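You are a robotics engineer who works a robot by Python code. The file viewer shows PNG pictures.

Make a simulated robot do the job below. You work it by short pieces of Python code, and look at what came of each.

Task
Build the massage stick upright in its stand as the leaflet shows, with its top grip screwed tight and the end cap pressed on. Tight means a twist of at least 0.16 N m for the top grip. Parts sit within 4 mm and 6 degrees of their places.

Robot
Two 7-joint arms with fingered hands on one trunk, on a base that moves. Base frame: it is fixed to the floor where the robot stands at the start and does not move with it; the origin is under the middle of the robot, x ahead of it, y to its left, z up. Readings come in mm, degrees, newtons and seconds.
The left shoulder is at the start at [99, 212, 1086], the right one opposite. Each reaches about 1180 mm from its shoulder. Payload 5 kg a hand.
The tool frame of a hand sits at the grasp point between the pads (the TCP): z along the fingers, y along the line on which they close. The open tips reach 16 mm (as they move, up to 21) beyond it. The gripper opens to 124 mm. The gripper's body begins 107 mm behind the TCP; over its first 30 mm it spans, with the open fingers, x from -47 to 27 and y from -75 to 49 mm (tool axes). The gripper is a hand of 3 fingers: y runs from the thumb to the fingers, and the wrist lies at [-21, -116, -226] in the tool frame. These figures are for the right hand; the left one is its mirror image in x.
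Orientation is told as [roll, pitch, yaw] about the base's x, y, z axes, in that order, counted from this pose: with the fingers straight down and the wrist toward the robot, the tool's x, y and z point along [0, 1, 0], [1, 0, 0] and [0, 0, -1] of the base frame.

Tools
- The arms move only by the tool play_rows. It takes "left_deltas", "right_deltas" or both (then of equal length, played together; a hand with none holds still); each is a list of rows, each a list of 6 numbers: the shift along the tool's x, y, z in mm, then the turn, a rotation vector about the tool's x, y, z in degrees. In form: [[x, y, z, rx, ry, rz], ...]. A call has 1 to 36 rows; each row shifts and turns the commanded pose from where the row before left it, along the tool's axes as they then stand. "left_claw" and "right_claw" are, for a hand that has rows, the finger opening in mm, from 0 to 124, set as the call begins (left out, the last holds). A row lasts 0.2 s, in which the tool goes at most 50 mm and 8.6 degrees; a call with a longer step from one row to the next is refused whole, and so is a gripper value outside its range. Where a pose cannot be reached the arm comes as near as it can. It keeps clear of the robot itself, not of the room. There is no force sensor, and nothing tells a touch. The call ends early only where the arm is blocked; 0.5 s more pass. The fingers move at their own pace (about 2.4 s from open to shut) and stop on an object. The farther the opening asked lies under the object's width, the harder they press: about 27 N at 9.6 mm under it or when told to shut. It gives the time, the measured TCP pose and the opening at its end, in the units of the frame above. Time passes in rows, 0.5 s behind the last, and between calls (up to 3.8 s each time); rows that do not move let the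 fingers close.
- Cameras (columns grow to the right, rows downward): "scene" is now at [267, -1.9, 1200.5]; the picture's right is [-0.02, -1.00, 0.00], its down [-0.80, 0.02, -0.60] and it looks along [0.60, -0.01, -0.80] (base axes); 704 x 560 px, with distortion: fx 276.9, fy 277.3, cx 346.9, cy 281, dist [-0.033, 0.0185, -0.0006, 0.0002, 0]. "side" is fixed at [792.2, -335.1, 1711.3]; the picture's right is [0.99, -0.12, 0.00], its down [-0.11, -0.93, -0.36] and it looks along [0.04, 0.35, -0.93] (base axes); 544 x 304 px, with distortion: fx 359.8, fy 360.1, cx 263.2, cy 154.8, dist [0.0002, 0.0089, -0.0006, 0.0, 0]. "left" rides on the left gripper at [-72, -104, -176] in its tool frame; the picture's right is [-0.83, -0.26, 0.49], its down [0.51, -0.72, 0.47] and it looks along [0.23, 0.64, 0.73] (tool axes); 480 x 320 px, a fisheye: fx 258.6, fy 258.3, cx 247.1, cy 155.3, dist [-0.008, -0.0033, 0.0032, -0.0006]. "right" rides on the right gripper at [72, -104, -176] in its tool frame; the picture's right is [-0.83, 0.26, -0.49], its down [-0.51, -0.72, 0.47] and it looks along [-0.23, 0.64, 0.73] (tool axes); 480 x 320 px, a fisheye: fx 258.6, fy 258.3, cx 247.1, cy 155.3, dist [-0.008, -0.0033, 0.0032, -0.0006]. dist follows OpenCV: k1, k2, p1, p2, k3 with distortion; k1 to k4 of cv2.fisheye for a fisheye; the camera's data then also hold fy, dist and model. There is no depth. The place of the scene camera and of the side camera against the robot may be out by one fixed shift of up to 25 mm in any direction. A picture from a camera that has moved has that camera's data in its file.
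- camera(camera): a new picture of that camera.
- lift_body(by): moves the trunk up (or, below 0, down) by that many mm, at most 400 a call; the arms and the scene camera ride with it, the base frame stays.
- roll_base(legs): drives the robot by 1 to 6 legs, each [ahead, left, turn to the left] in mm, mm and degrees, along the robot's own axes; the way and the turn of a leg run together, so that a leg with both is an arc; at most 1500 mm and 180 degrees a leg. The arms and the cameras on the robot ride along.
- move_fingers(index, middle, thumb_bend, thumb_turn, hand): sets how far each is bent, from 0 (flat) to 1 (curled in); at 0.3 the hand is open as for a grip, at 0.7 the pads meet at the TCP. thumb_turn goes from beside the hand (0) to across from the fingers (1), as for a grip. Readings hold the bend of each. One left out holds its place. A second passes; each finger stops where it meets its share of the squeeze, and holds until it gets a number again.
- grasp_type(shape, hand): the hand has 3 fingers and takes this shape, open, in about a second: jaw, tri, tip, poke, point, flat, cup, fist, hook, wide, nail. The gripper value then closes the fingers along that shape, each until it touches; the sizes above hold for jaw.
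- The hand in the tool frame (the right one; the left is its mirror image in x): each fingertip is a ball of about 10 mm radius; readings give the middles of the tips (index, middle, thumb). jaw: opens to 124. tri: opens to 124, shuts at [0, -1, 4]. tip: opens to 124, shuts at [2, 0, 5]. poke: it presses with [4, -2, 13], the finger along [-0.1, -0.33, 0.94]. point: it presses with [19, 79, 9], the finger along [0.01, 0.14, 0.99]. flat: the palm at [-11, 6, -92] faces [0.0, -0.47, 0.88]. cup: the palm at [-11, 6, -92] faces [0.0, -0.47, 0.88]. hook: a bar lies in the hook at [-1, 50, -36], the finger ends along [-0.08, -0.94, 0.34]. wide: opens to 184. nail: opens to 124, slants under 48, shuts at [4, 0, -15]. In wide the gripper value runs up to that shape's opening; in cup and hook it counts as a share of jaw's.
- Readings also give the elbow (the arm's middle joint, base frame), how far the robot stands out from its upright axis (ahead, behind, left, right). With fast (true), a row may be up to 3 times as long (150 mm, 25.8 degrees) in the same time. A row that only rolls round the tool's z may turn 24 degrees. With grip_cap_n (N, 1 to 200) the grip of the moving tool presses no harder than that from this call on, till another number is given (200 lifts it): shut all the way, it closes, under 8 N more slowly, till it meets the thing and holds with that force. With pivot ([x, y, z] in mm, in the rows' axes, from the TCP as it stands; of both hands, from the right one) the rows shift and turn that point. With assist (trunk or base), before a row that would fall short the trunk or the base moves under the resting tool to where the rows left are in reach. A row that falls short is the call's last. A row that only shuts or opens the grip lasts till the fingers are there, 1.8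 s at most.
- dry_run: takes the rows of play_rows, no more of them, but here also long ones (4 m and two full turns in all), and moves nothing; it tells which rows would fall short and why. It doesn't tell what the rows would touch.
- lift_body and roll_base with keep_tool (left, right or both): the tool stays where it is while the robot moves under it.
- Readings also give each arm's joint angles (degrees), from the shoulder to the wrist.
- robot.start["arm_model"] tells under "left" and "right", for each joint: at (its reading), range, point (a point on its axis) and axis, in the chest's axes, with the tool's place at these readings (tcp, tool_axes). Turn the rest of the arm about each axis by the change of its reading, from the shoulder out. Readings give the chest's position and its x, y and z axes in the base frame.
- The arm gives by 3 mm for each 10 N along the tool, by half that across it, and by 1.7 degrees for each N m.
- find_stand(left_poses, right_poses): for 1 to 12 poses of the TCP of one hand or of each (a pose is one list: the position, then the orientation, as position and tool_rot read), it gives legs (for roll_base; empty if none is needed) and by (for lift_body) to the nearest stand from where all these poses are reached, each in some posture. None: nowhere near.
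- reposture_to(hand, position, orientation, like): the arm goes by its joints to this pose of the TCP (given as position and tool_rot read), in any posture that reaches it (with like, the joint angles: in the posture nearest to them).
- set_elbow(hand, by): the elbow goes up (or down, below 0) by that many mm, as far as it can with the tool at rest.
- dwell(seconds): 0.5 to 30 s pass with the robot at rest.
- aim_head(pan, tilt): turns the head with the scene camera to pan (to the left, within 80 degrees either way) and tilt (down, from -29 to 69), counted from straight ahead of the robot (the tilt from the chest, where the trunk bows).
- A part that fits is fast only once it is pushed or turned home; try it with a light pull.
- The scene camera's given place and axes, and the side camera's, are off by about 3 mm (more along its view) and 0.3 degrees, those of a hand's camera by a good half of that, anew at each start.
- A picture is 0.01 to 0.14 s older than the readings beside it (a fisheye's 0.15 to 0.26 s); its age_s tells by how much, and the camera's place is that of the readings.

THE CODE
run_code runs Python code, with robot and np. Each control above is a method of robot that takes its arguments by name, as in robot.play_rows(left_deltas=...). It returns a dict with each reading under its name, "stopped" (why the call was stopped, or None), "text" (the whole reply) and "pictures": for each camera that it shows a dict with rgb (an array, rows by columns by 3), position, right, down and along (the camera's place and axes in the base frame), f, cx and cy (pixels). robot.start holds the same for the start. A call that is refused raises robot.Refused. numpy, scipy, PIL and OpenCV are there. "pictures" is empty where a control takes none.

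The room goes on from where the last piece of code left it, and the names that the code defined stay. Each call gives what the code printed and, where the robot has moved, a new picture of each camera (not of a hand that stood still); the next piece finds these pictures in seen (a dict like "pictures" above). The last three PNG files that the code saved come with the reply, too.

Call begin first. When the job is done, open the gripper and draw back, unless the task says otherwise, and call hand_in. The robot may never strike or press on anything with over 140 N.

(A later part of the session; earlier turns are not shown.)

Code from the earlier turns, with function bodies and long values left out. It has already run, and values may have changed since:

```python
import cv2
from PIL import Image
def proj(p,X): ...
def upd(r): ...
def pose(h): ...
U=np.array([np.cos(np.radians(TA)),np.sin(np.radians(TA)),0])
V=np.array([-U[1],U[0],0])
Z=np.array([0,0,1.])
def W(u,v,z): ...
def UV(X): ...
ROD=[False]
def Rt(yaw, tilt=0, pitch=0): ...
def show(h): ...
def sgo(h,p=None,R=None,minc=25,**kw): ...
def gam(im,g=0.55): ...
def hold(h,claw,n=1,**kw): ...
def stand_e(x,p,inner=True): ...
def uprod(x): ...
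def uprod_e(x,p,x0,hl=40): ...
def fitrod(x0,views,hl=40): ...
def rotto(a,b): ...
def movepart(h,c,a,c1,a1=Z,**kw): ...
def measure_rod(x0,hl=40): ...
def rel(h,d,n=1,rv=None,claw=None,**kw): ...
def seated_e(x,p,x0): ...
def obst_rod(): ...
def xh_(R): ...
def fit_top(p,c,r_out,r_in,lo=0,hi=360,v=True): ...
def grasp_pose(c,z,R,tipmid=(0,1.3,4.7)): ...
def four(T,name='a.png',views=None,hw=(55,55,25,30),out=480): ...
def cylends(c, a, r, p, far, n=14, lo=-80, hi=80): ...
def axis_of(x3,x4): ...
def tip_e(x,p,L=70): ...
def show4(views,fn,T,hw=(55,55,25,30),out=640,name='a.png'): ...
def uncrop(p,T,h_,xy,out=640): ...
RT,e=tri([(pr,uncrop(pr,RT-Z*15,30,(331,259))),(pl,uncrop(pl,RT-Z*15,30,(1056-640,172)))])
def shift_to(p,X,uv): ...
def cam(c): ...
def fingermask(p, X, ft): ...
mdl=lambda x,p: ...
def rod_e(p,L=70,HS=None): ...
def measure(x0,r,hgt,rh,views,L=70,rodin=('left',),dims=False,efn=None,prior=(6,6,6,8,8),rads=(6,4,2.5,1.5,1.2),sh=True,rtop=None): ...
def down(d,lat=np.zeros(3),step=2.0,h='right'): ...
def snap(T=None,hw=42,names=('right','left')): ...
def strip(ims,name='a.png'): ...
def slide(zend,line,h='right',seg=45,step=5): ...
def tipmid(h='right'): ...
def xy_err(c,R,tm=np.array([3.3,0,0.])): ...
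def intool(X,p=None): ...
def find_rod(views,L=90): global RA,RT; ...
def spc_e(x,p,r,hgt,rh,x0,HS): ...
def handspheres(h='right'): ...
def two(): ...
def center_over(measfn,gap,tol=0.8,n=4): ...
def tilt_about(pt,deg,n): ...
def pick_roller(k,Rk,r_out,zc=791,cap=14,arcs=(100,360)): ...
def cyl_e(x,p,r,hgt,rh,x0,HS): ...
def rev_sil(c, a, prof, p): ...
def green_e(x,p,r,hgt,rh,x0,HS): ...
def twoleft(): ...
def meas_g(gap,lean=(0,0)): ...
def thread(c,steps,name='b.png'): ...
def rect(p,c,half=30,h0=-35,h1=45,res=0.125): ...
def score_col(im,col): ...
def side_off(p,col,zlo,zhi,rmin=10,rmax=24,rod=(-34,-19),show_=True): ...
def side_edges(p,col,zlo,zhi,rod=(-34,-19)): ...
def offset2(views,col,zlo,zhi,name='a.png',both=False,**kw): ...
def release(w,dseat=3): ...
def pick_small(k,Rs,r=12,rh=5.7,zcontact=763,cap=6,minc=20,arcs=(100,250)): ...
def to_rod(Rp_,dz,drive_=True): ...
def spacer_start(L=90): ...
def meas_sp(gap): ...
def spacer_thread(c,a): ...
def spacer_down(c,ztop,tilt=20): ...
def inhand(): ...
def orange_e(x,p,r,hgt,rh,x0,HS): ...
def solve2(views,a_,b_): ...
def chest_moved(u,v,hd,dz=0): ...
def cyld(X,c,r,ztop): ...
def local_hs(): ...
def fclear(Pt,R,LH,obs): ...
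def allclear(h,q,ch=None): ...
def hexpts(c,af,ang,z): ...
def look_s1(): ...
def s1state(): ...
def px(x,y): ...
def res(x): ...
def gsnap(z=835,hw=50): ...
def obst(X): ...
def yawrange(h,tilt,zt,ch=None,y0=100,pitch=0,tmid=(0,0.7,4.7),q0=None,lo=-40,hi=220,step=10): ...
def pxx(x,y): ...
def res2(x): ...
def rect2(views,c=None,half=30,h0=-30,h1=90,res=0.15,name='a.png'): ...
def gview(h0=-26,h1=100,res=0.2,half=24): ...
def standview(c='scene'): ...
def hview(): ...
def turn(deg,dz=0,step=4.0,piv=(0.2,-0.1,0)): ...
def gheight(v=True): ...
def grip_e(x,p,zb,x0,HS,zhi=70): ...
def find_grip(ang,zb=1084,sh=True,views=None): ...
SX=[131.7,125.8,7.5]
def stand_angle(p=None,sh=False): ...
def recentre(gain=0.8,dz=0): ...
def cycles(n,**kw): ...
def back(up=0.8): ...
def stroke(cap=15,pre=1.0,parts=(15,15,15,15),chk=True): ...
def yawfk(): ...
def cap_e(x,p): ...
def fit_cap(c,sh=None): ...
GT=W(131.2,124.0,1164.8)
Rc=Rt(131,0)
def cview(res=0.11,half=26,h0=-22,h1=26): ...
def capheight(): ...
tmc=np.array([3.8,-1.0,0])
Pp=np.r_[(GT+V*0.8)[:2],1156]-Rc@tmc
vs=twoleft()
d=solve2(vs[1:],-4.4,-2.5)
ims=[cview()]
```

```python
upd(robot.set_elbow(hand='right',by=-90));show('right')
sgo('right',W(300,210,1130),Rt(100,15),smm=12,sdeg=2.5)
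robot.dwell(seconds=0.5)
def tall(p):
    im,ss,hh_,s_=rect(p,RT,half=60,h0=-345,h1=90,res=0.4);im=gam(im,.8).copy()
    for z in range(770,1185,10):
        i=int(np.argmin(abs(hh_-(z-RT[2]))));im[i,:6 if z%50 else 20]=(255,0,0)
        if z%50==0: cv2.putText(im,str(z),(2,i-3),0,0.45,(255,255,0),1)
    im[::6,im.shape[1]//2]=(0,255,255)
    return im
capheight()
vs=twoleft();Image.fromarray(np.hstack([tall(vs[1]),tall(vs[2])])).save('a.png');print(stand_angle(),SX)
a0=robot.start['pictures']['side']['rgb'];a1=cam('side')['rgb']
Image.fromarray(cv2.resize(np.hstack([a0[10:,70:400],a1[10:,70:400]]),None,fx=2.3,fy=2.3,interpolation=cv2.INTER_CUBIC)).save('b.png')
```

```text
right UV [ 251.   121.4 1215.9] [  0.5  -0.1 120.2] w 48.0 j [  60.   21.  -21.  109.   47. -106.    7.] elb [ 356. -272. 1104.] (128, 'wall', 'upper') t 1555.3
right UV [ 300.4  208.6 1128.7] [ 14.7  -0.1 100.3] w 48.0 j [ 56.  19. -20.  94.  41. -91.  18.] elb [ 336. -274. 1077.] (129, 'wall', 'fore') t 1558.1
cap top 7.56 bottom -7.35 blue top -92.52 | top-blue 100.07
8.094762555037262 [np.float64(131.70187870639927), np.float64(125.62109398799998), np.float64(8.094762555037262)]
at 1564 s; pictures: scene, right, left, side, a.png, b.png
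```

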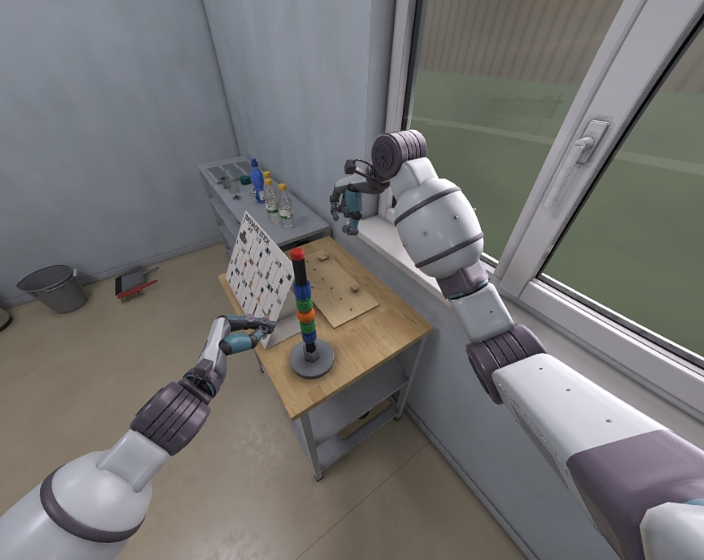

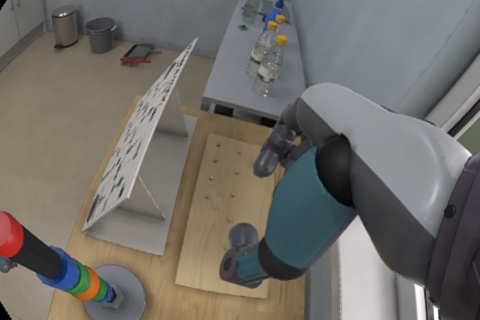

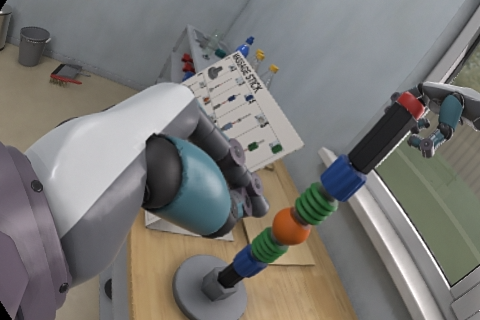

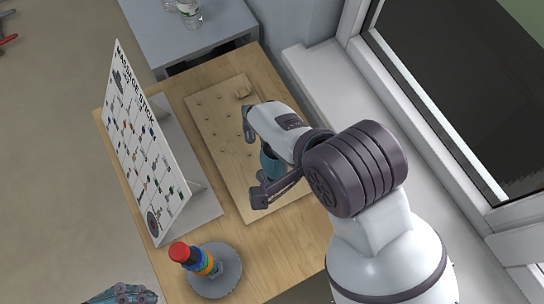

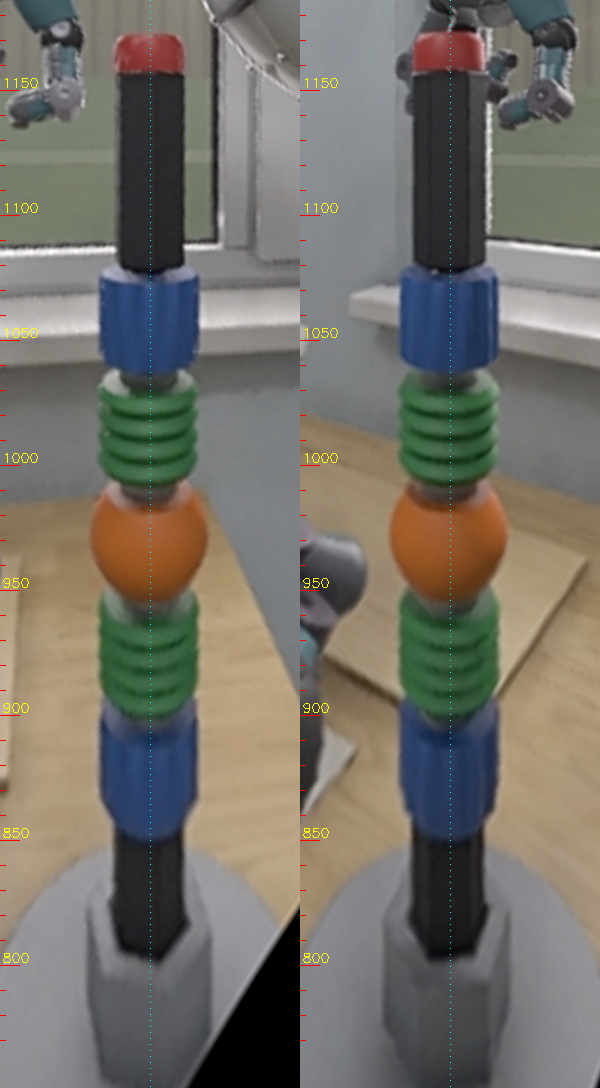

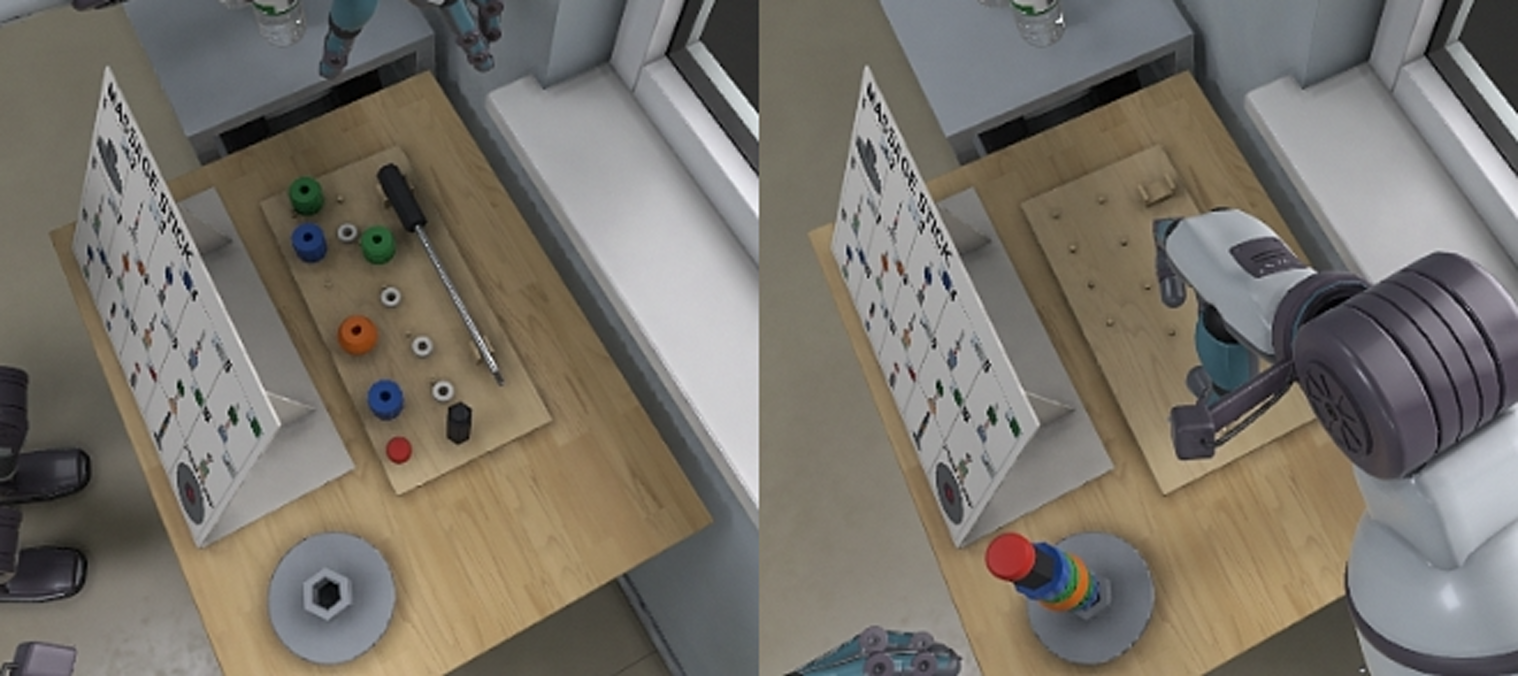

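```python
sgo('left',pose('left')[0]-U*110-V*30,None,smm=14)
hold('left',70,2);hold('right',70,2)
print([(k,globals()[k].get('name'),UV(globals()[k]['position']).round().tolist()) for k in ['S','C','L','p1','p2','C2','L2','Rr','Rr2']])
def leafrect(p,res=0.4):
    a=np.array([20,765.]);b=np.array([162,1035.]);L_=np.linalg.norm(b-a)
    vv=np.arange(670,226,-res);tt=np.arange(L_+5,-5,-res)/L_
    V_,T_=np.meshgrid(vv,tt);u=a[0]+T_*(b[0]-a[0]);z=a[1]+T_*(b[1]-a[1])
    X=W(0,0,0)+u.reshape(-1,1)*U+V_.reshape(-1,1)*V+z.reshape(-1,1)*Z
    uv=proj(p,X).astype(np.float32).reshape(len(tt),len(vv),2)
    return cv2.remap(p['rgb'],uv[...,0],uv[...,1],cv2.INTER_CUBIC)
best_=min([globals()[k] for k in ['C','C2','p1','p2'] if UV(globals()[k]['position'])[0]<0],key=lambda p:np.linalg.norm(p['position']-W(90,448,900)))
print(UV(best_['position']))
Image.fromarray(gam(leafrect(best_),.9)).save('a.png')
```

```text
left UV [ -80.5   72.8 1009.6] [-67.4  -4.1 114.8] w 0.3 j [-12.  49. -12. 136.  -6. -28. 118.] elb [-684. -262. 1062.] (273, 'rod', 'hand') t 1566.0
w 68.3 [[-8.5, 44.4, 4.9], [15.1, 44.2, 4.2], [0.0, -46.0, 4.9]]
w 70.4 [[-0.4, 45.0, 3.4], [-13.3, -5.2, -56.6], [0.2, -46.0, 2.4]]
[('S', None, [202.0, 19.0, 1711.0]), ('C', None, [-166.0, 520.0, 1200.0]), ('L', None, [301.0, 464.0, 1244.0]), ('p1', None, [-214.0, 451.0, 1232.0]), ('p2', None, [-268.0, 457.0, 1214.0]), ('C2', None, [-140.0, 512.0, 1261.0]), ('L2', None, [-13.0, 262.0, 1379.0]), ('Rr', None, [39.0, 100.0, 1237.0]), ('Rr2', None, [97.0, -76.0, 1325.0])]
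[-166.4  520.1 1200.5]
at 1569 s; pictures: scene, right, left, side, a.png
```

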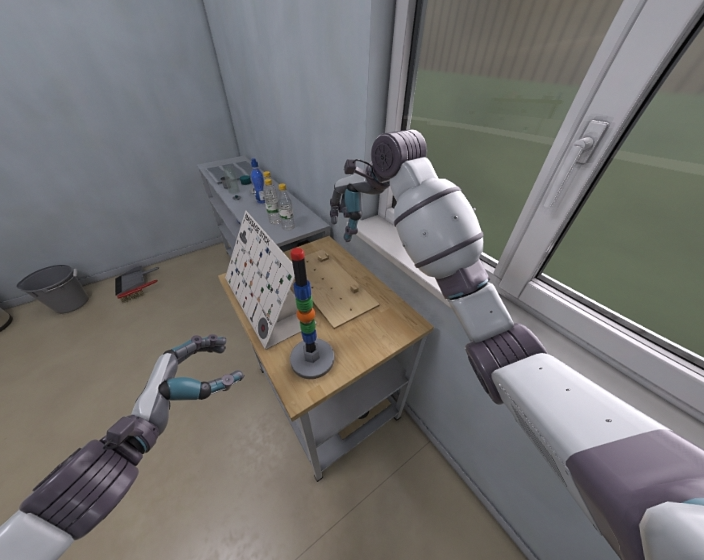

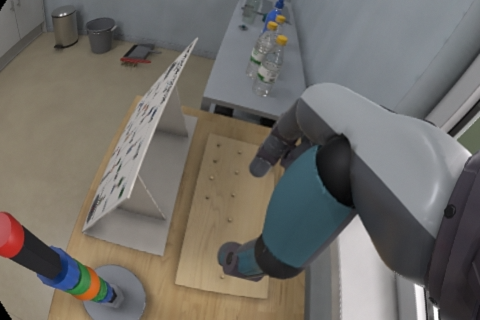

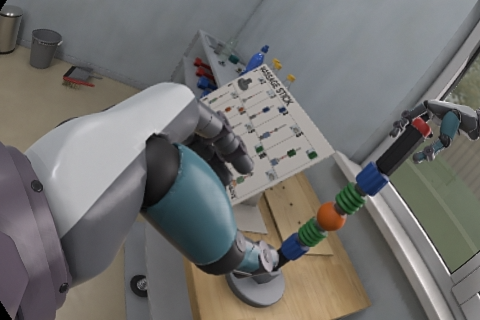

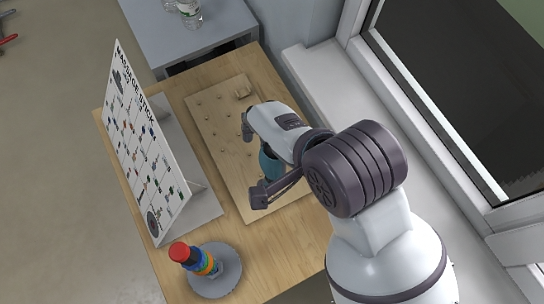

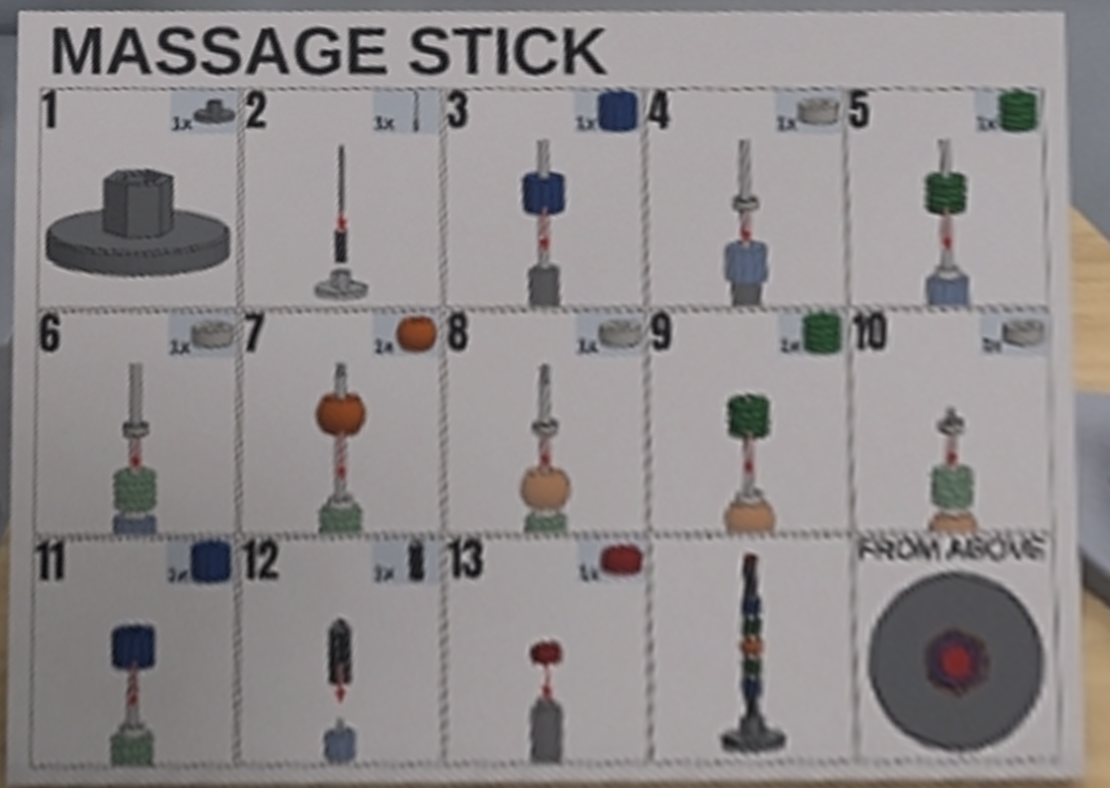

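Request:
hand_in()

```text
Handed in.
```

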